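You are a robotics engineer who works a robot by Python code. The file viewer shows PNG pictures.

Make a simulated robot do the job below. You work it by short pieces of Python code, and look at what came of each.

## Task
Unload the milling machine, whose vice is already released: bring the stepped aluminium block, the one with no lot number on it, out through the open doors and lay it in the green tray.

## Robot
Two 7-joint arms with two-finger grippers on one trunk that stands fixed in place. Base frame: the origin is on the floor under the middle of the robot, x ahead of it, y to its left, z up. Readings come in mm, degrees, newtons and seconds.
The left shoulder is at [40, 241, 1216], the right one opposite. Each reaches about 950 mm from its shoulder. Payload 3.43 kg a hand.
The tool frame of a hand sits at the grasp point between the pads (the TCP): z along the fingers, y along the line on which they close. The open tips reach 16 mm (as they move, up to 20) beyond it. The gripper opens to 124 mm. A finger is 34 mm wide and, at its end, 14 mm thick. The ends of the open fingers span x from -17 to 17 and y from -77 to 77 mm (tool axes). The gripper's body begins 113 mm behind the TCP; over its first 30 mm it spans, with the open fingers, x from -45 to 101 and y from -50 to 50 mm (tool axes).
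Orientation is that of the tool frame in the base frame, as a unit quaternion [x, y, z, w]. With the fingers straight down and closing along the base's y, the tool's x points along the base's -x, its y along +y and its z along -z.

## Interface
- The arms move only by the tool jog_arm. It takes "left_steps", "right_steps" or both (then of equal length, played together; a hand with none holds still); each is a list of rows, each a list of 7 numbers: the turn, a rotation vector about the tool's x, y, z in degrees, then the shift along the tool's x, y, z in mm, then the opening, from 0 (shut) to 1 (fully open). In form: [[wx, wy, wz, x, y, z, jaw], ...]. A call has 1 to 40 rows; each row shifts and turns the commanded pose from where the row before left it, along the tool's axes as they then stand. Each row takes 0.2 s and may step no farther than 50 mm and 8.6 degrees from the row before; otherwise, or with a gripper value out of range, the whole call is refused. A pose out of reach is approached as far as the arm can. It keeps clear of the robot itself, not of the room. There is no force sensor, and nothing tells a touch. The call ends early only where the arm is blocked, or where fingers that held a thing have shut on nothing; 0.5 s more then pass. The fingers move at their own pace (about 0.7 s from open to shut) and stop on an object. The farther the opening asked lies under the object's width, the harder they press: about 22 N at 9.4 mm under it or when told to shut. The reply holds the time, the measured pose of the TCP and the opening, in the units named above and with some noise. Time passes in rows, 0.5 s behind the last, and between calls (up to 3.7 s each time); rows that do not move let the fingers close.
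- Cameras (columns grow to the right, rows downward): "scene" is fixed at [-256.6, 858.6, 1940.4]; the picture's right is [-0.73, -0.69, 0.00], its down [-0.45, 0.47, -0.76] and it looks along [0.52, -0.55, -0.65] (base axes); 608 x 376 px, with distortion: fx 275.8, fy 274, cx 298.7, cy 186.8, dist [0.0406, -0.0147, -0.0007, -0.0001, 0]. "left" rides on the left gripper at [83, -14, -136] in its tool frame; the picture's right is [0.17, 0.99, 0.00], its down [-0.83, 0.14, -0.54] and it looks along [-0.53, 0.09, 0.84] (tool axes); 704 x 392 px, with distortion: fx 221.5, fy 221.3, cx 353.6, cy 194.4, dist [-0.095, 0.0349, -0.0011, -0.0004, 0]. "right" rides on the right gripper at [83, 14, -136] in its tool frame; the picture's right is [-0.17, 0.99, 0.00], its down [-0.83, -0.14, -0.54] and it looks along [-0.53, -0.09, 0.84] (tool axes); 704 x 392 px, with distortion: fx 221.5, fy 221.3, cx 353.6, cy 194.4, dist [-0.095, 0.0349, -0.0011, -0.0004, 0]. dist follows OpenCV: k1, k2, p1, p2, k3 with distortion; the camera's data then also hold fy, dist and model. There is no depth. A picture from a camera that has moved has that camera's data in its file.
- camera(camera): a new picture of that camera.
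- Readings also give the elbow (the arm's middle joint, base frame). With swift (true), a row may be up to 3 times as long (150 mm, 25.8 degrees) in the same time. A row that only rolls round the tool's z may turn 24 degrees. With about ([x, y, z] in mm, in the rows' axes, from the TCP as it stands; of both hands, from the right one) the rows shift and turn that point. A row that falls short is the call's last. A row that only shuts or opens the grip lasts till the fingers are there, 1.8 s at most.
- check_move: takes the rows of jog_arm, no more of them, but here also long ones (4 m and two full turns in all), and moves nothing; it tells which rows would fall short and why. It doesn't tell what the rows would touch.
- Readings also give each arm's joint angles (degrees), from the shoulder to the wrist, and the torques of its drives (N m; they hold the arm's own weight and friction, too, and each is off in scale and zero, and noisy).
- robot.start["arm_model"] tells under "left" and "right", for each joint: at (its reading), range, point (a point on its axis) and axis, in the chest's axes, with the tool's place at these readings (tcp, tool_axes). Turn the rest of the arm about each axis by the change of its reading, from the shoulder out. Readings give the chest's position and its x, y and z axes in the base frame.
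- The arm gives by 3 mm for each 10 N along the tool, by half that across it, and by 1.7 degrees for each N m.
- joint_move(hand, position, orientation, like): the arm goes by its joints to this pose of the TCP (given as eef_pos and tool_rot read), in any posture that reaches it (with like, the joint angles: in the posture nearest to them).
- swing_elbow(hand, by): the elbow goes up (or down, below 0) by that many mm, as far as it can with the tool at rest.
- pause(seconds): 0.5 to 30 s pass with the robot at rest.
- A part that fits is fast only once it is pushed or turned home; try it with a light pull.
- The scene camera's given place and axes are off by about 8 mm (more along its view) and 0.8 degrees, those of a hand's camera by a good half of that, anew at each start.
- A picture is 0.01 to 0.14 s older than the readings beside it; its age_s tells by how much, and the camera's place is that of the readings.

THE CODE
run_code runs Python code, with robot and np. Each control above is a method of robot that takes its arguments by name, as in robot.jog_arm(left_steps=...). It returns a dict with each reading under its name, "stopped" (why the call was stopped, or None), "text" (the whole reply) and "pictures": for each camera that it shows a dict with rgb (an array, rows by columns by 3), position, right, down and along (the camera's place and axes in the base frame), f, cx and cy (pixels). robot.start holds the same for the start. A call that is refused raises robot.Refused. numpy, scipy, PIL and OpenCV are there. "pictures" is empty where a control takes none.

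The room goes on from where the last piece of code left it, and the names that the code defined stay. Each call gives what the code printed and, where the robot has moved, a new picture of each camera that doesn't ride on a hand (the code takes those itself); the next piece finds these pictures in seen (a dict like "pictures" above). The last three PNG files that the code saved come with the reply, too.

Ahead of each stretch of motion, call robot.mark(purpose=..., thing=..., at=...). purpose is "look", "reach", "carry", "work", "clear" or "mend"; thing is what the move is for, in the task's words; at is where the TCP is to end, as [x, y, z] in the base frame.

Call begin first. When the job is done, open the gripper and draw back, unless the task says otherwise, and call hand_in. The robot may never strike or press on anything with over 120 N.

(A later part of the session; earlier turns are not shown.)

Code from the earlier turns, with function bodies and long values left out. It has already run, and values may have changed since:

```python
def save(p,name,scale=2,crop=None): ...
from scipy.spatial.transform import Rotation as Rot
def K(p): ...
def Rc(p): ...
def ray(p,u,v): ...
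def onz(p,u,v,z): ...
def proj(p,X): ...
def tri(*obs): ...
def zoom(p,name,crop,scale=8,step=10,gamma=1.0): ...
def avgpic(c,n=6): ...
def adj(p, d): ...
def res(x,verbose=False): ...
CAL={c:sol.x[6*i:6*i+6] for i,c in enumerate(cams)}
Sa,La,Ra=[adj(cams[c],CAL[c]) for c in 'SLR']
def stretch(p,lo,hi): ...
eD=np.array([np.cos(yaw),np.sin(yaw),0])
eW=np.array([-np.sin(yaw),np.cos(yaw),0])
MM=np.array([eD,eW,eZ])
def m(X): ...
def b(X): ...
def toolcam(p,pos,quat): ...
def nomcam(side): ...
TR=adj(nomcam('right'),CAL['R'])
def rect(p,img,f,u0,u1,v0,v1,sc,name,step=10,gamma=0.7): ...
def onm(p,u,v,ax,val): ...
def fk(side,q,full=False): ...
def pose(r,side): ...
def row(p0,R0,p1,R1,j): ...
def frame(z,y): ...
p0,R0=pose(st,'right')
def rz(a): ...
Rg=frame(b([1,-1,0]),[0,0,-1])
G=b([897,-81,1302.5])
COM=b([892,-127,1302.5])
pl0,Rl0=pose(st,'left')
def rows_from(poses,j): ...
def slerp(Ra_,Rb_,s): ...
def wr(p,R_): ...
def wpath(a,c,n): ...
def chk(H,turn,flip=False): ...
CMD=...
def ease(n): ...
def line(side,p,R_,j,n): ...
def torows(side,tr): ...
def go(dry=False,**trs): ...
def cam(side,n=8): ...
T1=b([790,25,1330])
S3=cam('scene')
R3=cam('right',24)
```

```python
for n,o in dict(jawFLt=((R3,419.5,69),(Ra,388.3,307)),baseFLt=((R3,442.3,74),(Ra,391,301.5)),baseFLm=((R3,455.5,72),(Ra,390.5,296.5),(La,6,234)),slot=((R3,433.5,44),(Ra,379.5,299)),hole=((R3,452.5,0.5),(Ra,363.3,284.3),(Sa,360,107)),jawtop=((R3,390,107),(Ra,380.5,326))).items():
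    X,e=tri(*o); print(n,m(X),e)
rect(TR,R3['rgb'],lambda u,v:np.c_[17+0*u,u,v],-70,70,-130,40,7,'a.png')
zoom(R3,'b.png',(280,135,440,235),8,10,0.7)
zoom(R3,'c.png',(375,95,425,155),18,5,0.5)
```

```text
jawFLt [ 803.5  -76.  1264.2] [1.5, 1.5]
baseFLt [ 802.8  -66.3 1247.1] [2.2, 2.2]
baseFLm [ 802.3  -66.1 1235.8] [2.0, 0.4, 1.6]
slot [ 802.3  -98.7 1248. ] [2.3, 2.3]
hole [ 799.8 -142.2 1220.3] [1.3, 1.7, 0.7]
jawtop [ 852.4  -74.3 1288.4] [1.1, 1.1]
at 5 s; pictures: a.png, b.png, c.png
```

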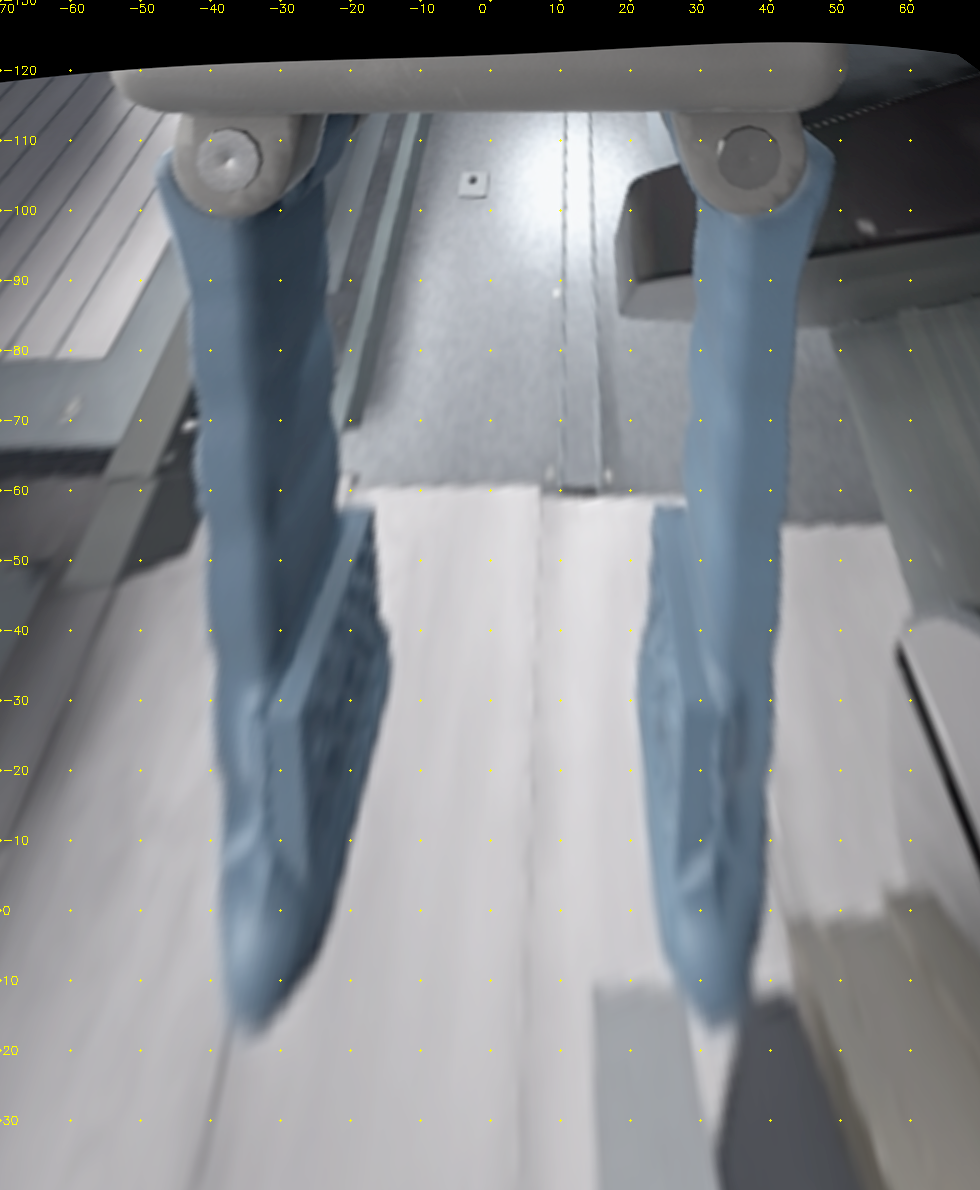

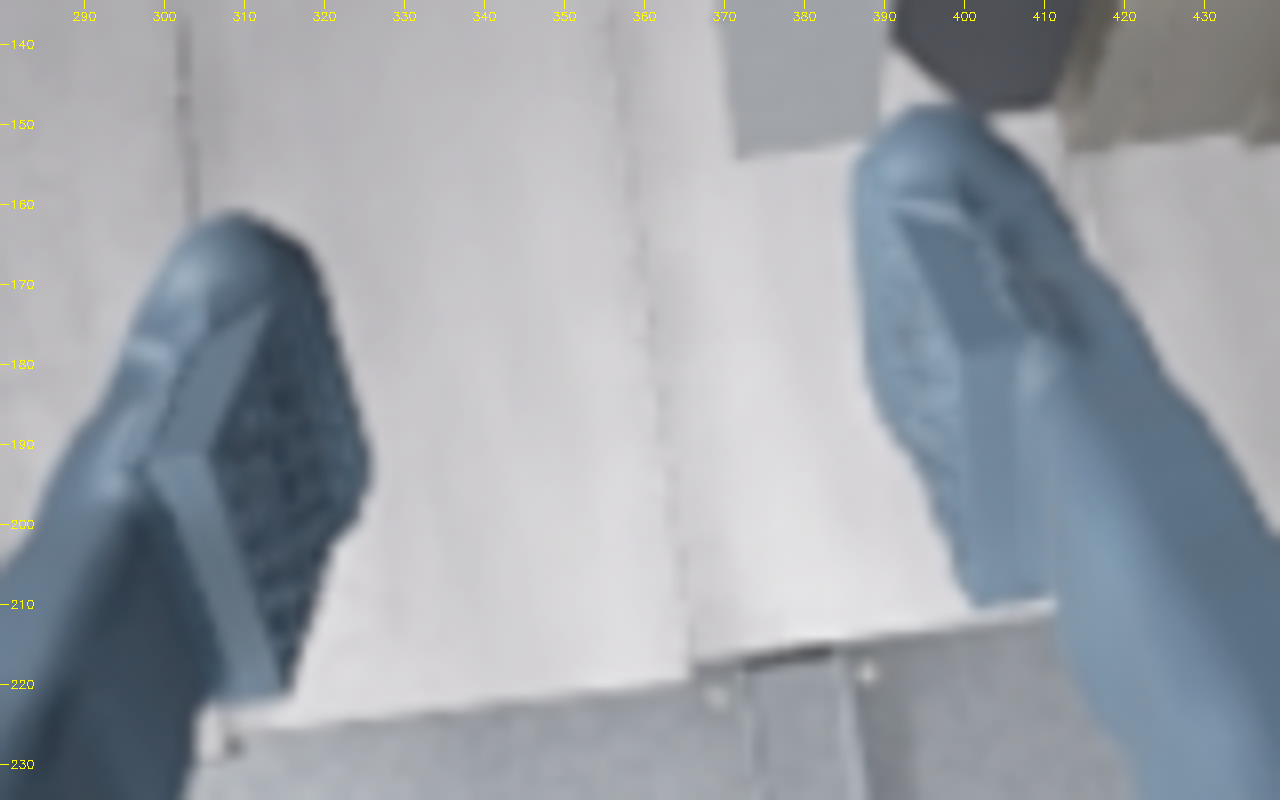

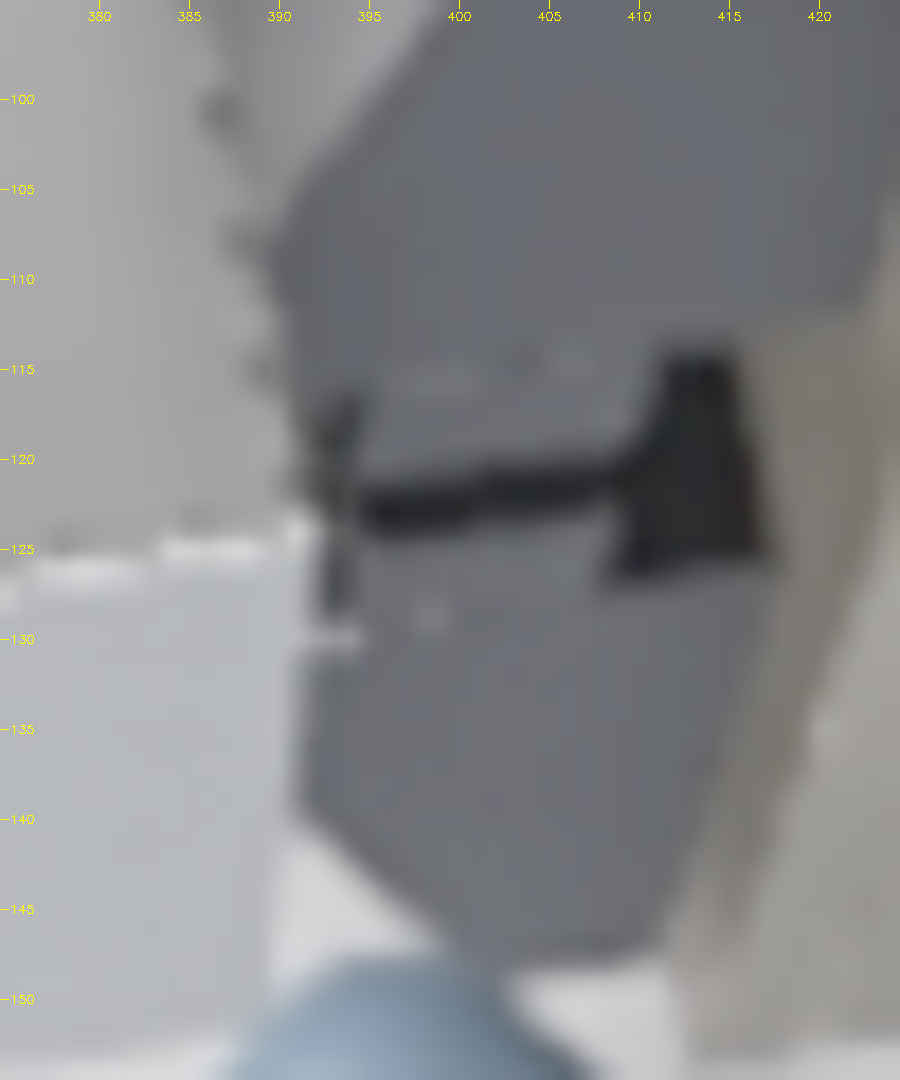

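```python
psi=np.radians(70); Rg=frame(b([np.sin(psi),-np.cos(psi),0]),[0,0,-1])
G1=b([896,-52,1302]); T2=G1-70*Rg[:,2]
robot.mark(purpose='reach',thing='stepped aluminium block',at=[float(x) for x in G1])
r=go(right=line('right',T2,Rg,0.38,8))
R4=cam('right',20)
print(m(R4['position']))
zoom(R4,'a.png',(0,0,704,392),2,50,0.8)
zoom(R4,'b.png',(280,0,490,210),6,10,0.7)
rect(R4,R4['rgb'],lambda u,v:np.c_[852+0*u,-u,-v]@MM,0,220,-1350,-1220,6,'c.png',10,0.7)
```

```text
right_steps 8 max rot 4.6 max shift 13.3
time_s: 6.6
left_eef_pos: [314.4, 129.6, 1416.5]
left_tool_rot: [-0.001, 1.0, -0.002, -0.001]
left_finger_gap: 124.1
left_joint angles: [152.5, 30.9, -96.0, 91.1, -93.5, 148.1, -170.5]
left_joint torques: [13.02, -2.65, 4.97, -5.68, 0.06, 0.01, 0.01]
left_elbow: [195.8, 403.2, 1509.6]
right_eef_pos: [680.3, -476.1, 1303.0]
right_tool_rot: [0.224, -0.67, 0.672, -0.222]
right_finger_gap: 49.0
right_joint angles: [56.1, 23.9, -17.7, 98.8, 108.8, 106.5, 93.7]
right_joint torques: [20.04, 3.67, 4.25, 4.59, -0.68, -1.13, 0.11]
right_elbow: [335.2, -382.6, 1053.1]
right joints allow a turn about the tool's z of: [80.0, -320.0]
chest position: [-0.2, -1.2, 1215.3]
chest axes: [[1.0, 0.0, 0.0], [0.0, 1.0, 0.0], [0.0, 0.0, 1.0]]
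right machine [ 829.9  -27.5 1303. ] err [-0.3  0.6  1. ] [ 0.1   0.14 -0.21]
[ 672.9  -56.4 1291.8]
at 7 s; pictures: scene, a.png, b.png, c.png
```

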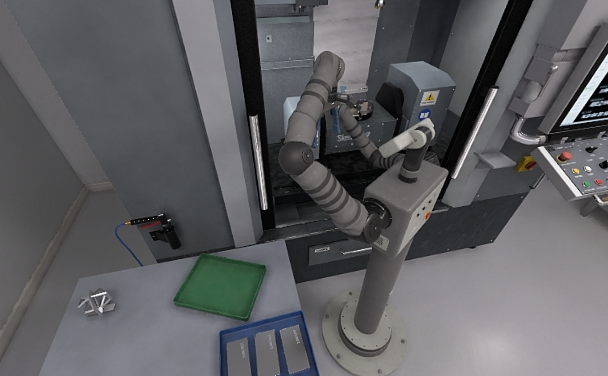

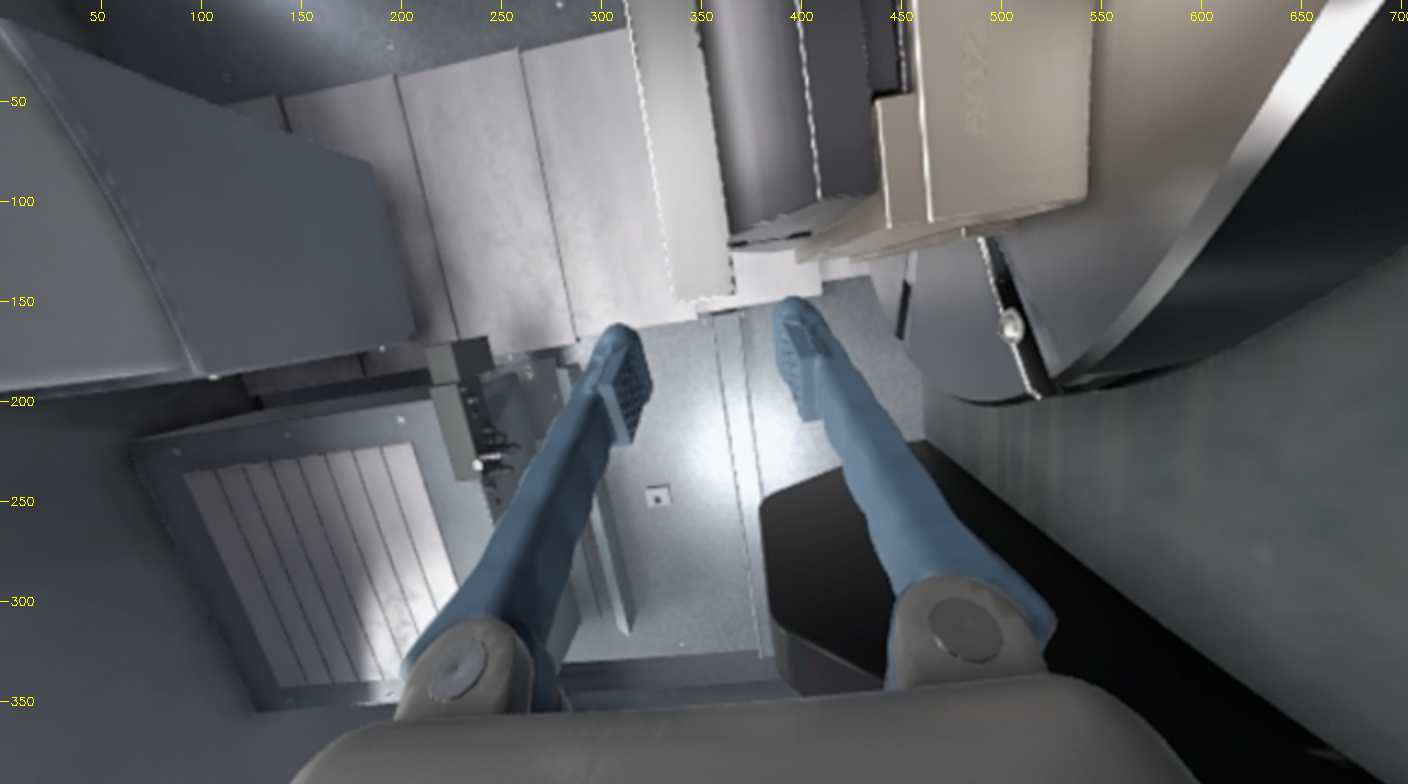

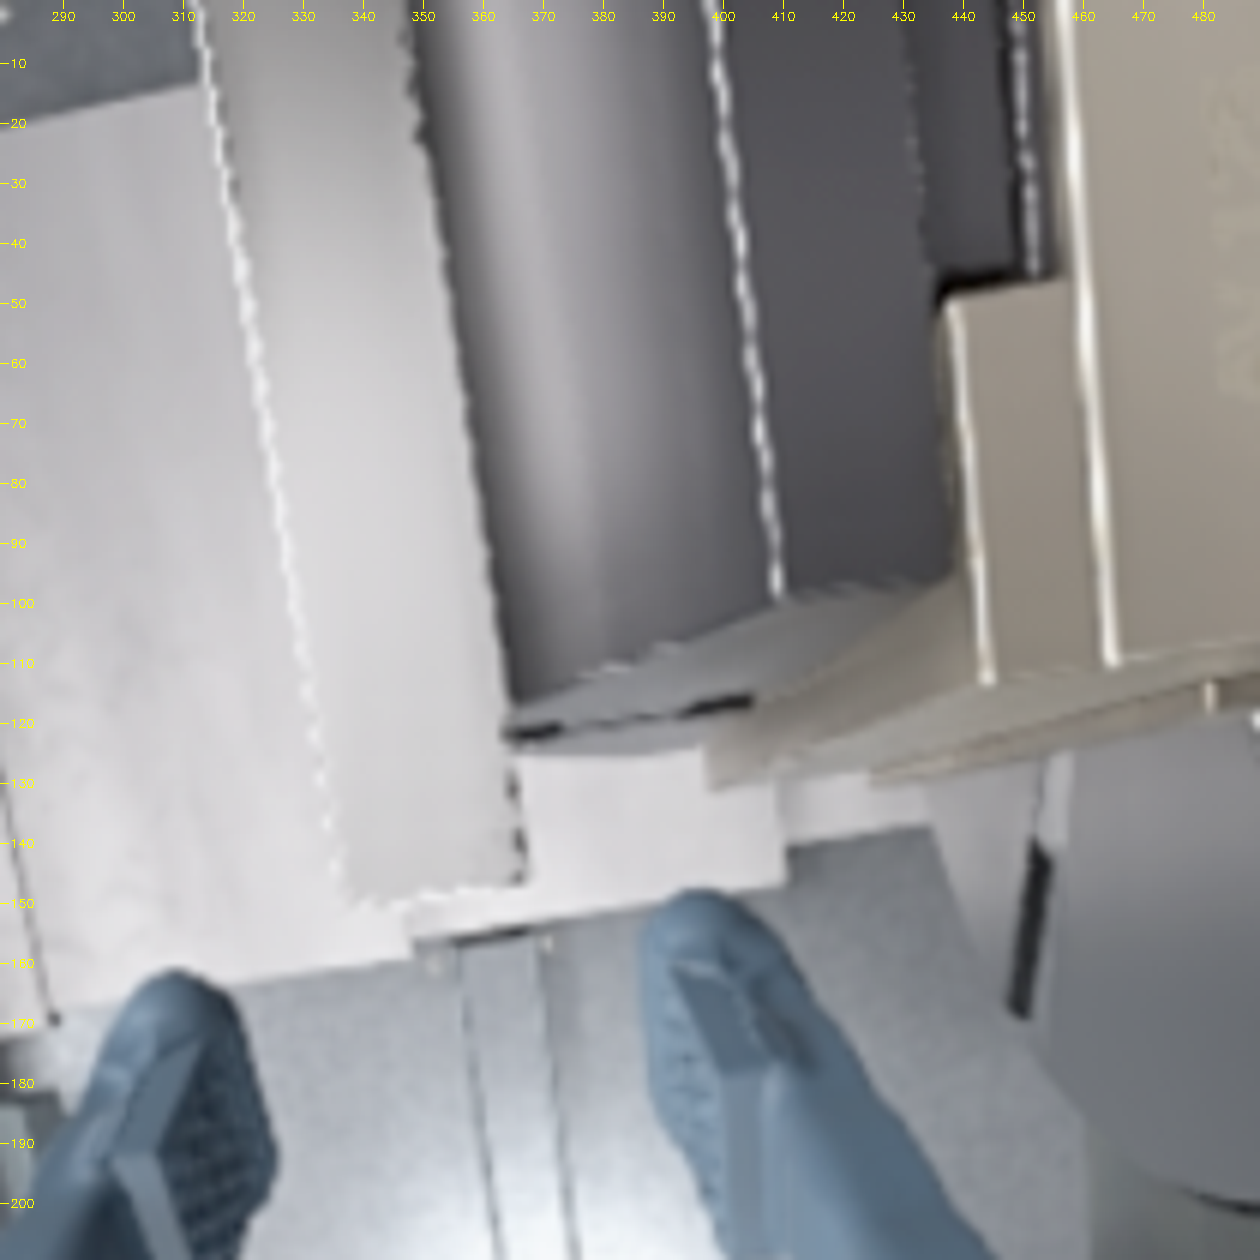

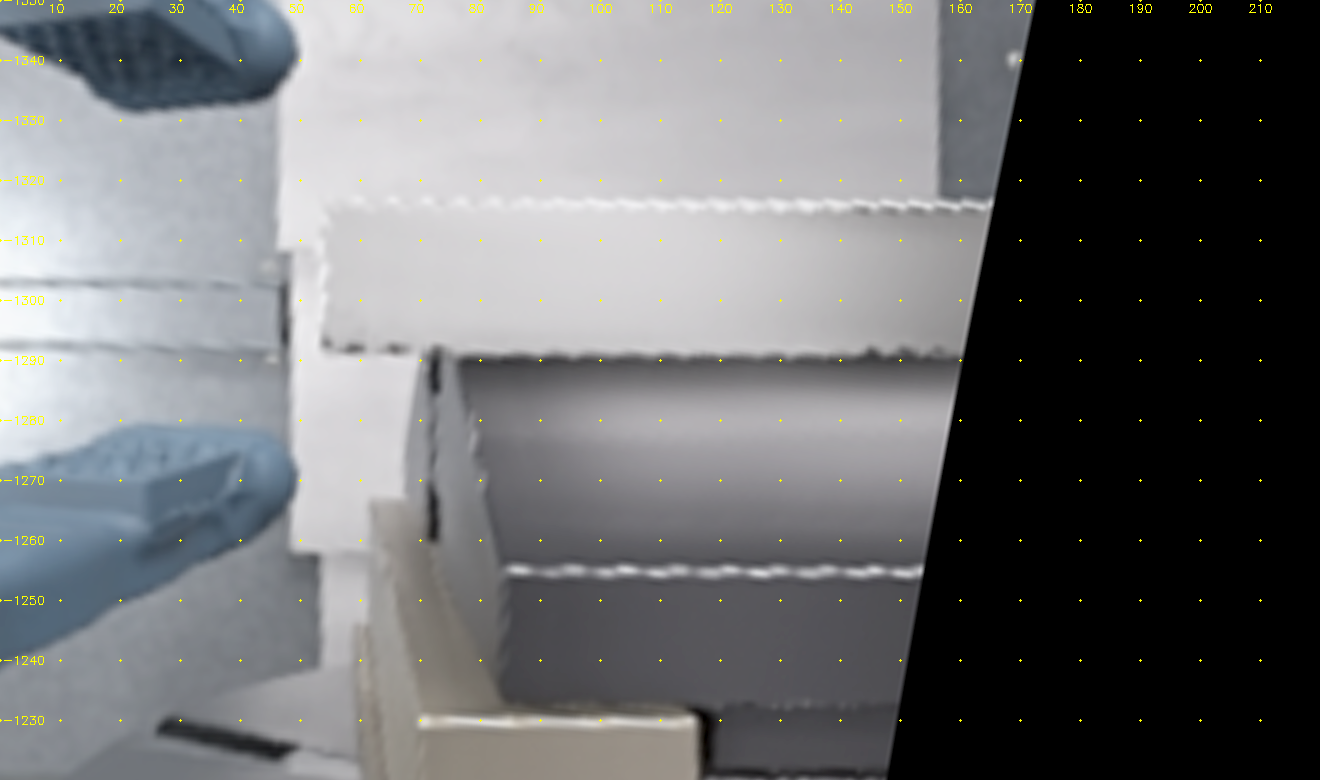

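```python
G1=b([894,-51.8,1302.3])
robot.mark(purpose='reach',thing='stepped aluminium block',at=[float(x) for x in G1])
tr=line('right',G1,Rg,0.33,8); tr+=[(G1,Rg,0.0)]
r=go(right=tr)
R5=cam('right',12)
zoom(R5,'b.png',(240,0,500,240),5,10,0.7)
rect(R5,R5['rgb'],lambda u,v:np.c_[852+0*u,-u,-v]@MM,0,220,-1350,-1220,6,'c.png',10,0.7)
```

```text
right_steps 9 max rot 0.0 max shift 12.5
time_s: 9.7
left_eef_pos: [314.5, 129.4, 1416.4]
left_tool_rot: [-0.001, 1.0, -0.002, -0.001]
left_finger_gap: 124.1
left_joint angles: [152.5, 30.9, -96.0, 91.1, -93.6, 148.2, -170.5]
left_joint torques: [12.64, -1.92, 4.68, -6.09, 0.09, 0.0, 0.02]
left_elbow: [195.8, 403.2, 1509.6]
right_eef_pos: [719.5, -531.5, 1303.0]
right_tool_rot: [0.222, -0.671, 0.672, -0.221]
right_finger_gap: 25.6
right_joint angles: [59.4, 26.7, -16.4, 87.3, 117.4, 94.5, 102.7]
right_joint torques: [23.8, 3.11, 3.85, 7.29, -1.25, -1.84, 0.17]
right_elbow: [338.4, -396.5, 1071.9]
right joints allow a turn about the tool's z of: [80.0, -320.0]
chest position: [-0.1, -1.4, 1215.3]
chest axes: [[1.0, 0.0, -0.0001], [0.0, 1.0, 0.0002], [0.0001, -0.0002, 1.0]]
right machine [ 893.   -52.5 1303. ] err [-1.  -0.7  0.7] [ 0.05  0.4  -0.1 ]
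at 10 s; pictures: scene, b.png, c.png
```

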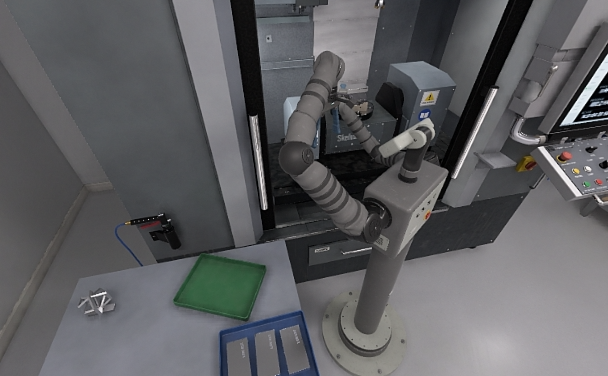

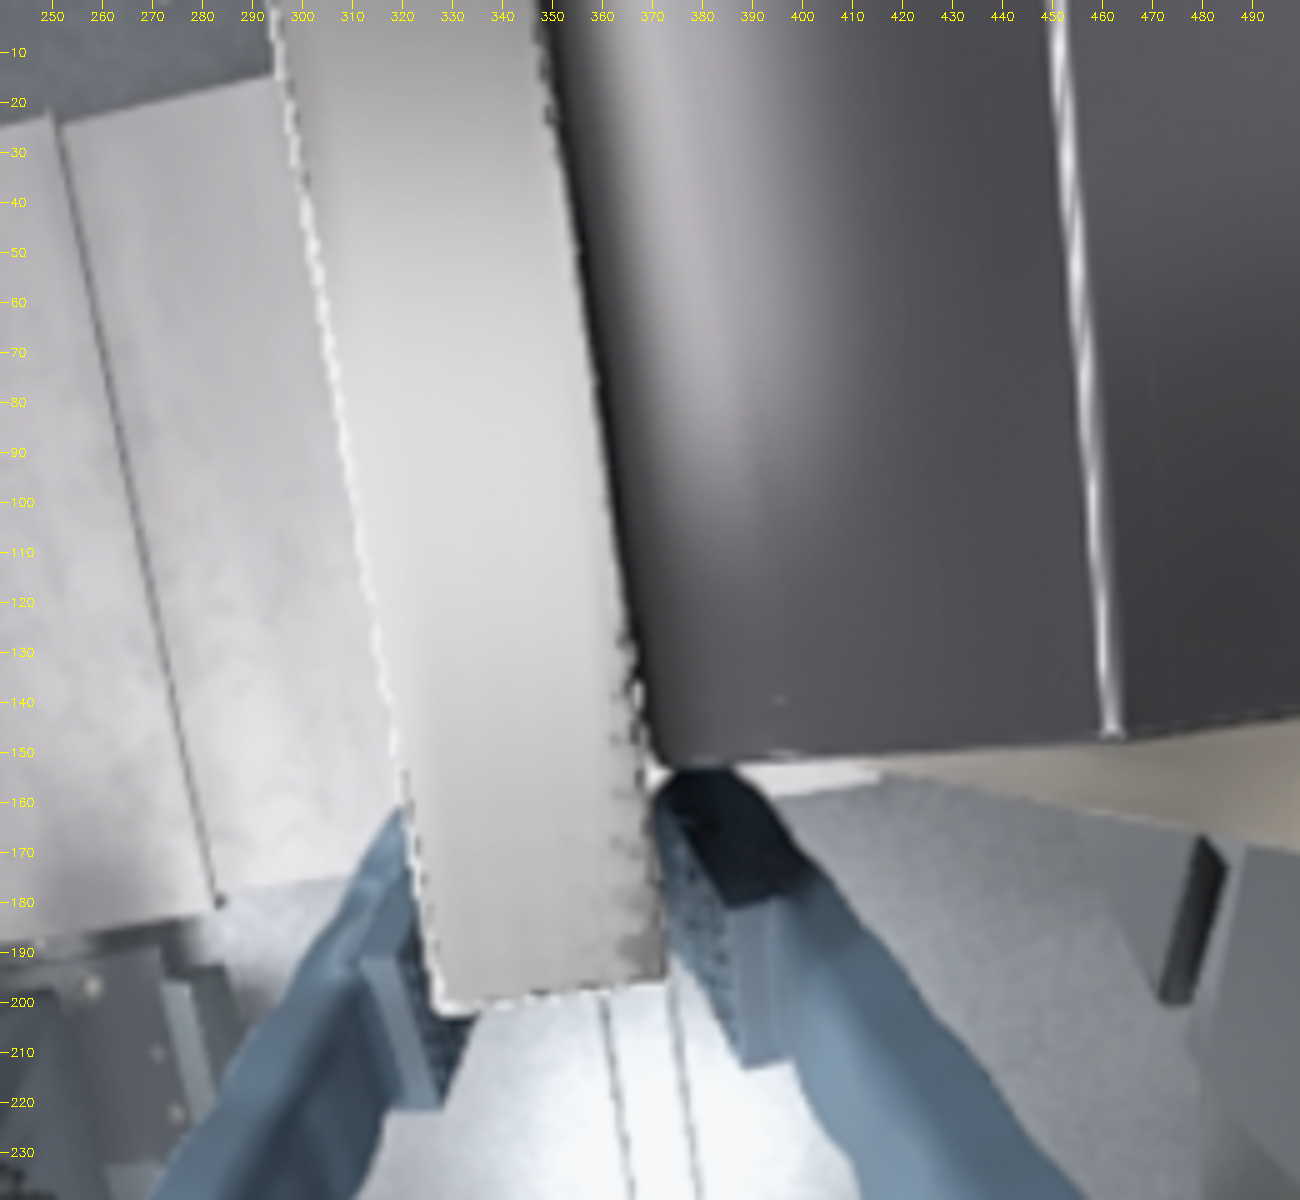

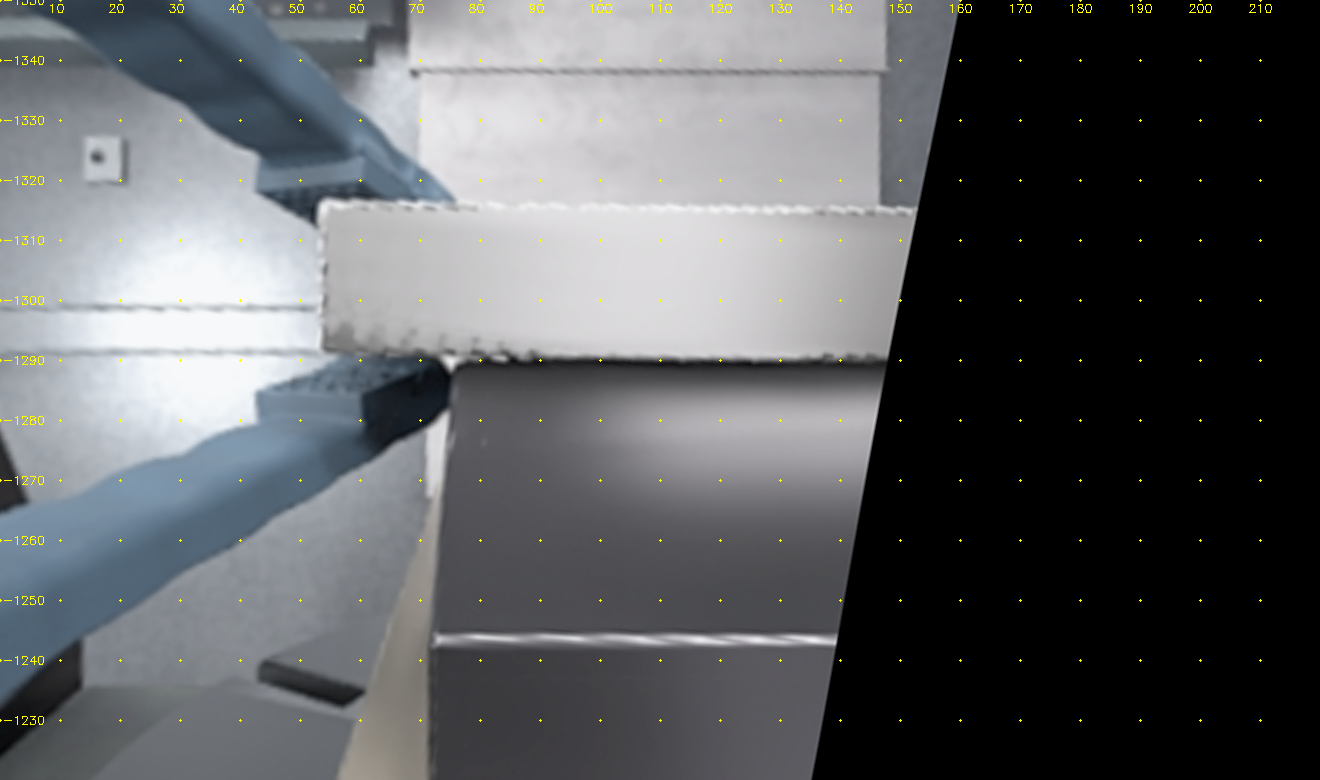

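```python
G2=G1+36*eW
robot.mark(purpose='work',thing='stepped aluminium block',at=[float(x) for x in G2])
r=go(right=line('right',G2,Rg,0.0,7))
R6=cam('right',12)
zoom(R6,'b.png',(240,0,500,240),5,10,0.7)
rect(R6,R6['rgb'],lambda u,v:np.c_[852+0*u,-u,-v]@MM,-30,190,-1350,-1220,6,'c.png',10,0.7)
```

```text
right_steps 7 max rot 0.0 max shift 7.7
time_s: 11.5
left_eef_pos: [314.5, 129.4, 1416.4]
left_tool_rot: [-0.001, 1.0, -0.002, -0.001]
left_finger_gap: 124.1
left_joint angles: [152.5, 30.9, -96.0, 91.1, -93.6, 148.2, -170.5]
left_joint torques: [12.13, -1.98, 5.06, -5.86, 0.08, -0.07, 0.01]
left_elbow: [195.2, 403.0, 1507.8]
right_eef_pos: [739.1, -502.0, 1302.5]
right_tool_rot: [-0.223, 0.672, -0.67, 0.223]
right_finger_gap: 25.6
right_joint angles: [61.6, 22.6, -18.3, 83.5, 113.9, 94.7, 104.1]
right_joint torques: [25.87, 2.53, 3.47, 7.2, -1.43, -2.03, 0.0]
right_elbow: [356.1, -376.3, 1082.1]
right joints allow a turn about the tool's z of: [70.0, -320.0]
chest position: [0.0, -1.4, 1215.3]
chest axes: [[1.0, 0.0001, -0.0001], [-0.0001, 1.0, 0.0002], [0.0001, -0.0002, 1.0]]
right machine [ 893.3  -17.1 1302.5] err [-0.7 -1.3  0.2] [-0.15  0.14  0.05]
at 11 s; pictures: scene, b.png, c.png
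```

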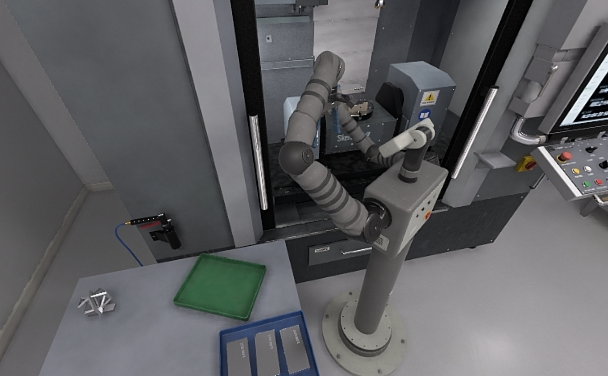

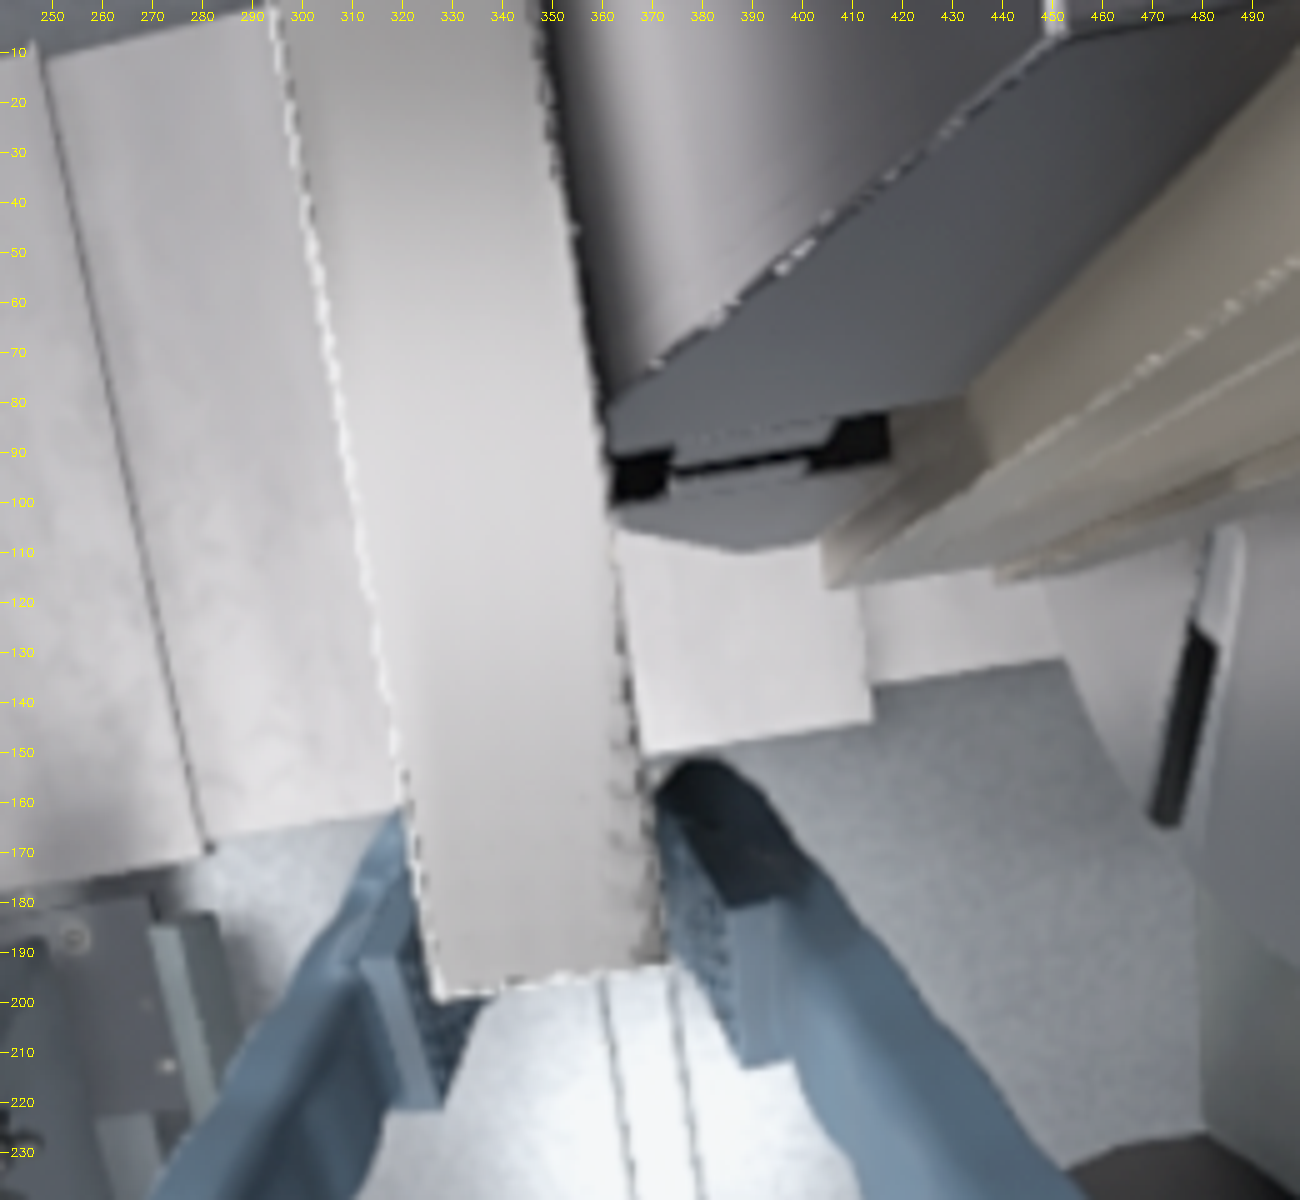

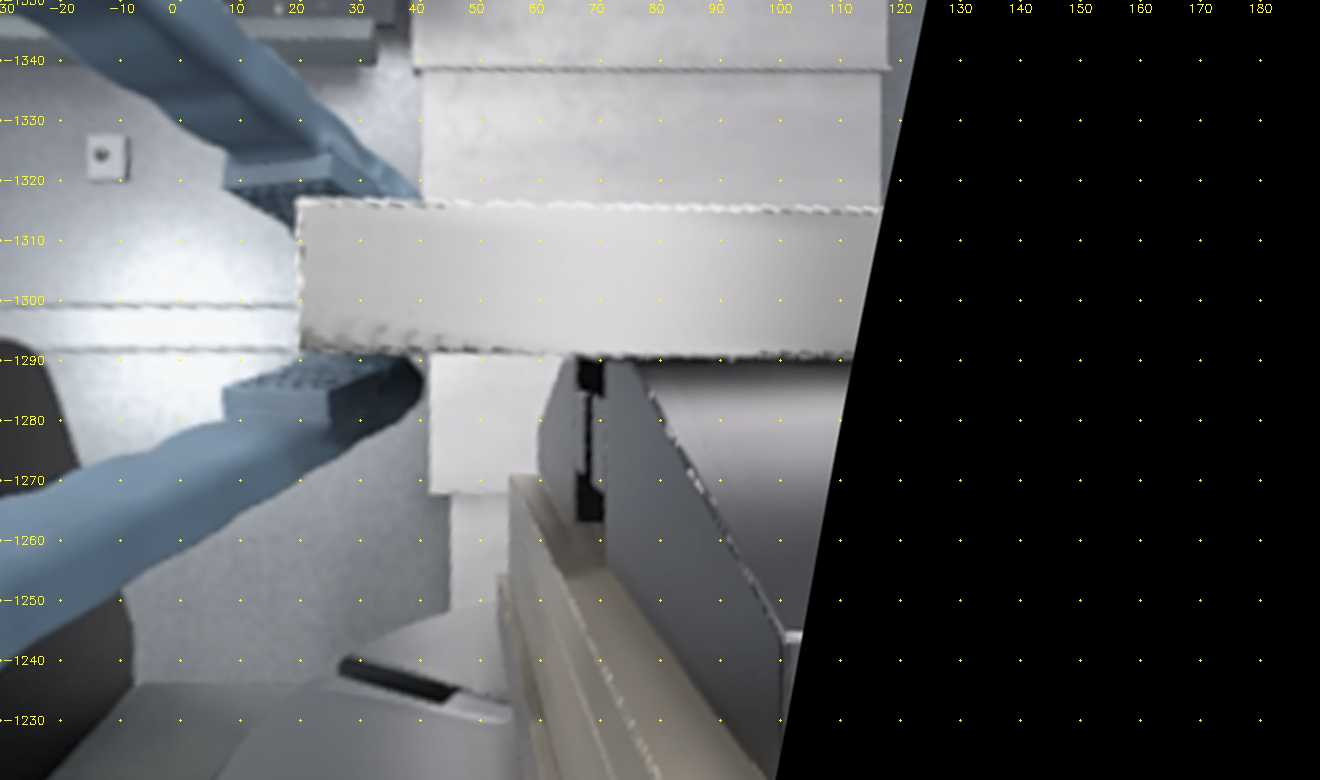

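```python
G3=b([900.5,-50.5,1302.3])
robot.mark(purpose='reach',thing='stepped aluminium block',at=[float(x) for x in G3])
CMD['right']=(G2,Rg,0.30)
tr=[(G2,Rg,0.30)]+line('right',G3,Rg,0.30,6)+[(G3,Rg,0.0)]
r=go(right=tr)
R7=cam('right',12)
zoom(R7,'b.png',(240,0,500,300),4,10,0.7)
rect(R7,R7['rgb'],lambda u,v:np.c_[852+0*u,-u,-v]@MM,-30,190,-1350,-1220,6,'c.png',10,0.7)
```

```text
right_steps 8 max rot 0.0 max shift 8.5
time_s: 14.2
left_eef_pos: [314.6, 129.4, 1416.4]
left_tool_rot: [-0.001, 1.0, -0.002, -0.001]
left_finger_gap: 124.1
left_joint angles: [152.5, 30.9, -96.0, 91.1, -93.5, 148.1, -170.5]
left_joint torques: [12.62, -2.5, 5.37, -5.79, 0.12, -0.02, -0.07]
left_elbow: [196.5, 403.9, 1505.7]
right_eef_pos: [725.9, -534.1, 1302.5]
right_tool_rot: [-0.223, 0.673, -0.67, 0.222]
right_finger_gap: 25.6
right_joint angles: [60.0, 26.2, -16.3, 85.8, 117.7, 93.5, 103.2]
right_joint torques: [24.68, 4.26, 3.78, 6.82, -1.31, -1.81, 0.16]
right_elbow: [343.8, -396.6, 1073.0]
right joints allow a turn about the tool's z of: [80.0, -320.0]
chest position: [0.0, -1.4, 1215.3]
chest axes: [[1.0, -0.0001, -0.0002], [0.0001, 1.0, 0.0001], [0.0002, -0.0001, 1.0]]
right machine [ 899.8  -51.2 1302.5] err [-0.7 -0.7  0.2] [-0.26  0.25  0.  ]
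at 14 s; pictures: scene, b.png, c.png
```

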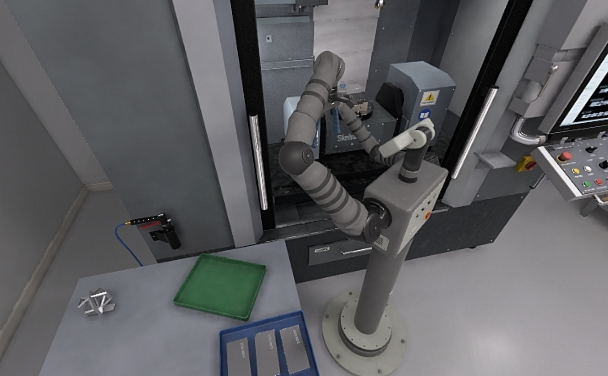

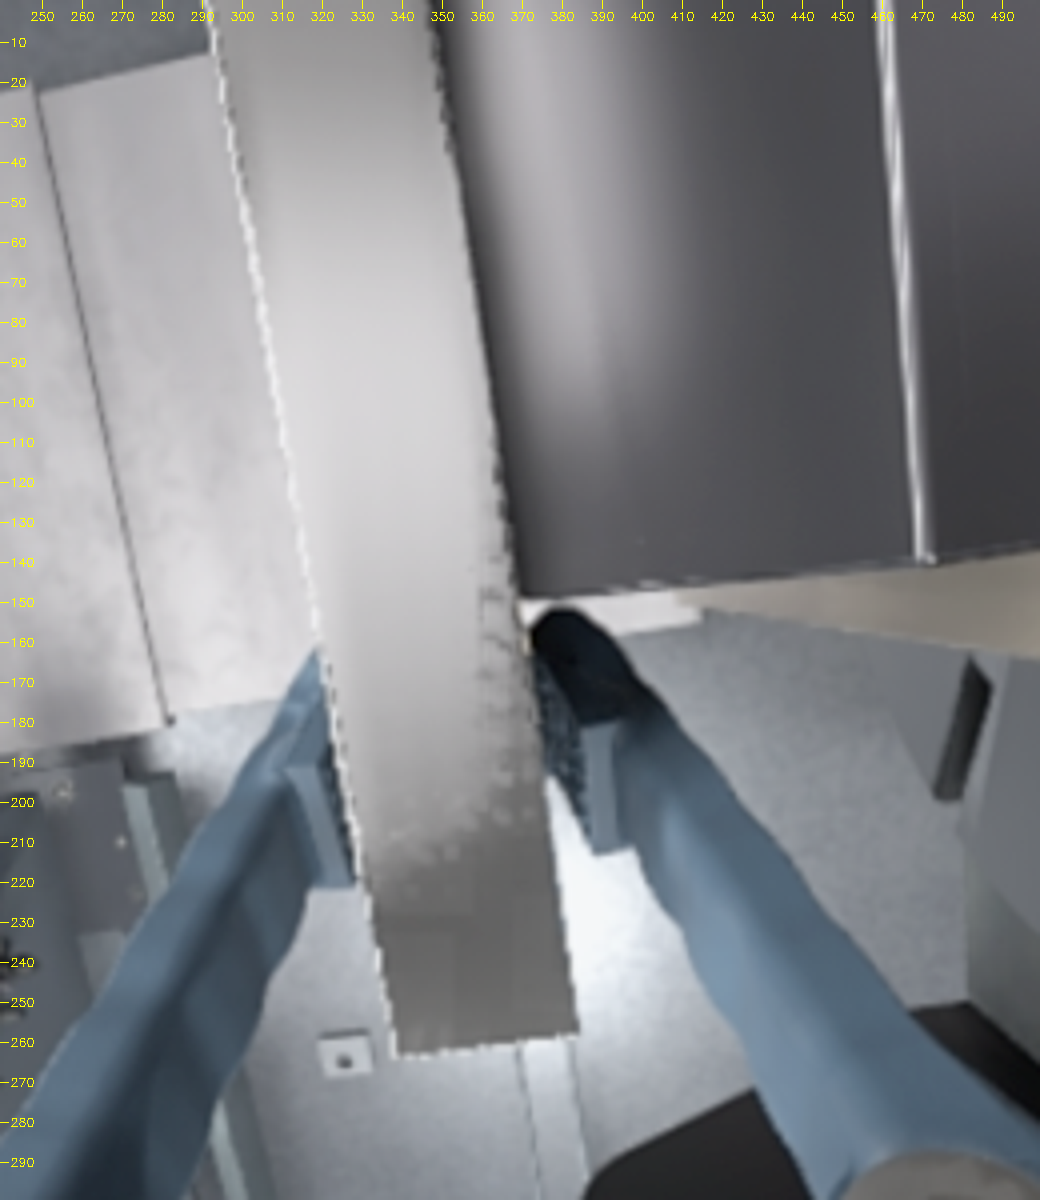

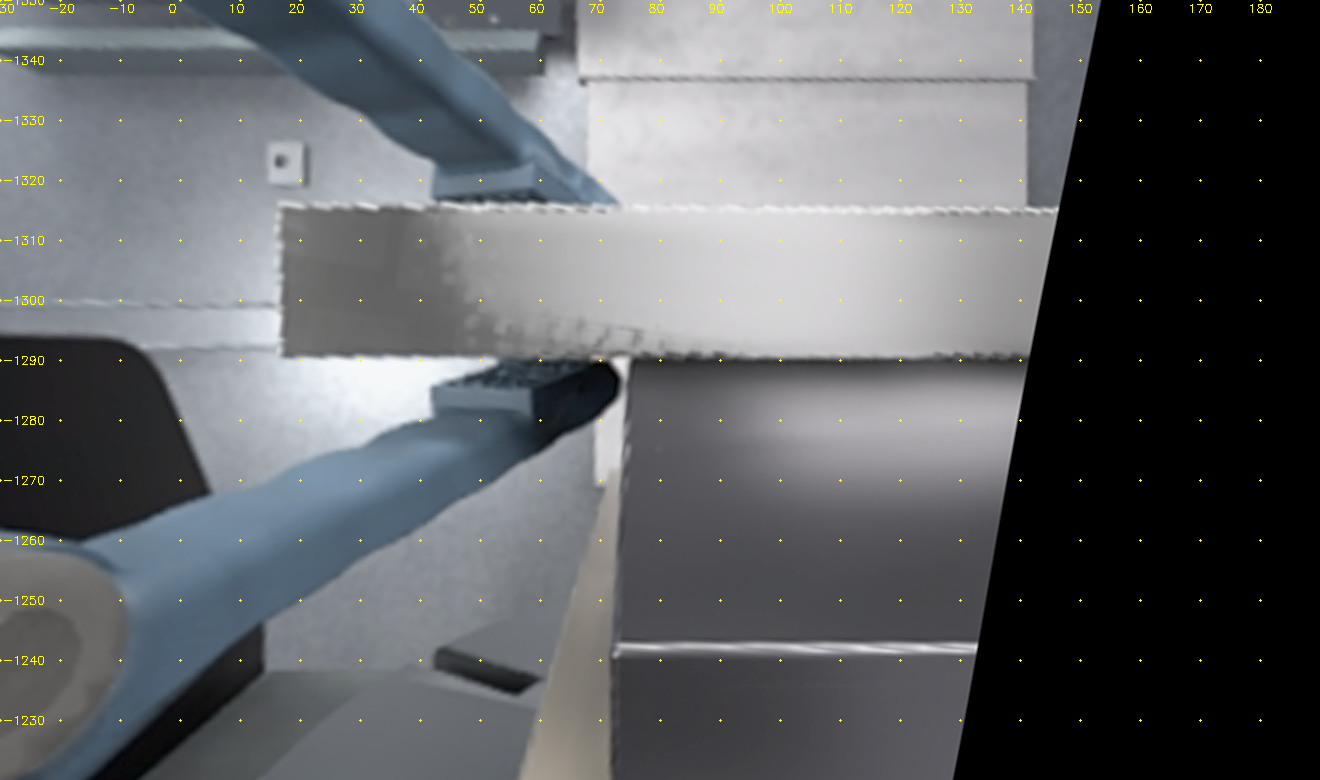

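```python
G4=G3+[0,0,32]
robot.mark(purpose='carry',thing='stepped aluminium block',at=[float(x) for x in G4])
r=go(right=line('right',G4,Rg,0.0,7))
R8=cam('right',12);S8=cam('scene',12)
zoom(R8,'b.png',(240,0,520,300),4,10,0.7)
rect(R8,R8['rgb'],lambda u,v:np.c_[852+0*u,-u,-v]@MM,-30,190,-1380,-1250,6,'c.png',10,0.7)
zoom(S8,'a.png',(310,60,400,140),12)
```

```text
right_steps 7 max rot 0.0 max shift 6.8
time_s: 16.0
left_eef_pos: [314.8, 129.3, 1416.4]
left_tool_rot: [-0.001, 1.0, -0.002, -0.002]
left_finger_gap: 124.1
left_joint angles: [152.5, 30.9, -96.0, 91.1, -93.6, 148.1, -170.5]
left_joint torques: [12.36, -1.57, 5.41, -6.11, 0.02, -0.01, 0.02]
left_elbow: [196.5, 403.9, 1505.7]
right_eef_pos: [726.6, -534.1, 1335.3]
right_tool_rot: [0.22, -0.671, 0.671, -0.225]
right_finger_gap: 25.6
right_joint angles: [63.9, 26.0, -16.6, 84.1, 118.3, 93.8, 101.2]
right_joint torques: [27.46, 4.06, 3.68, 8.21, -2.15, -2.67, -0.24]
right_elbow: [352.8, -394.0, 1094.7]
right joints allow a turn about the tool's z of: [80.0, -320.0]
chest position: [0.1, -1.5, 1215.3]
chest axes: [[1.0, 0.0, -0.0003], [0.0, 1.0, 0.0002], [0.0003, -0.0002, 1.0]]
right machine [ 900.4  -50.8 1335.3] err [-0.1 -0.3  1. ] [0.13 0.22 0.38]
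at 16 s; pictures: scene, b.png, c.png, a.png
```

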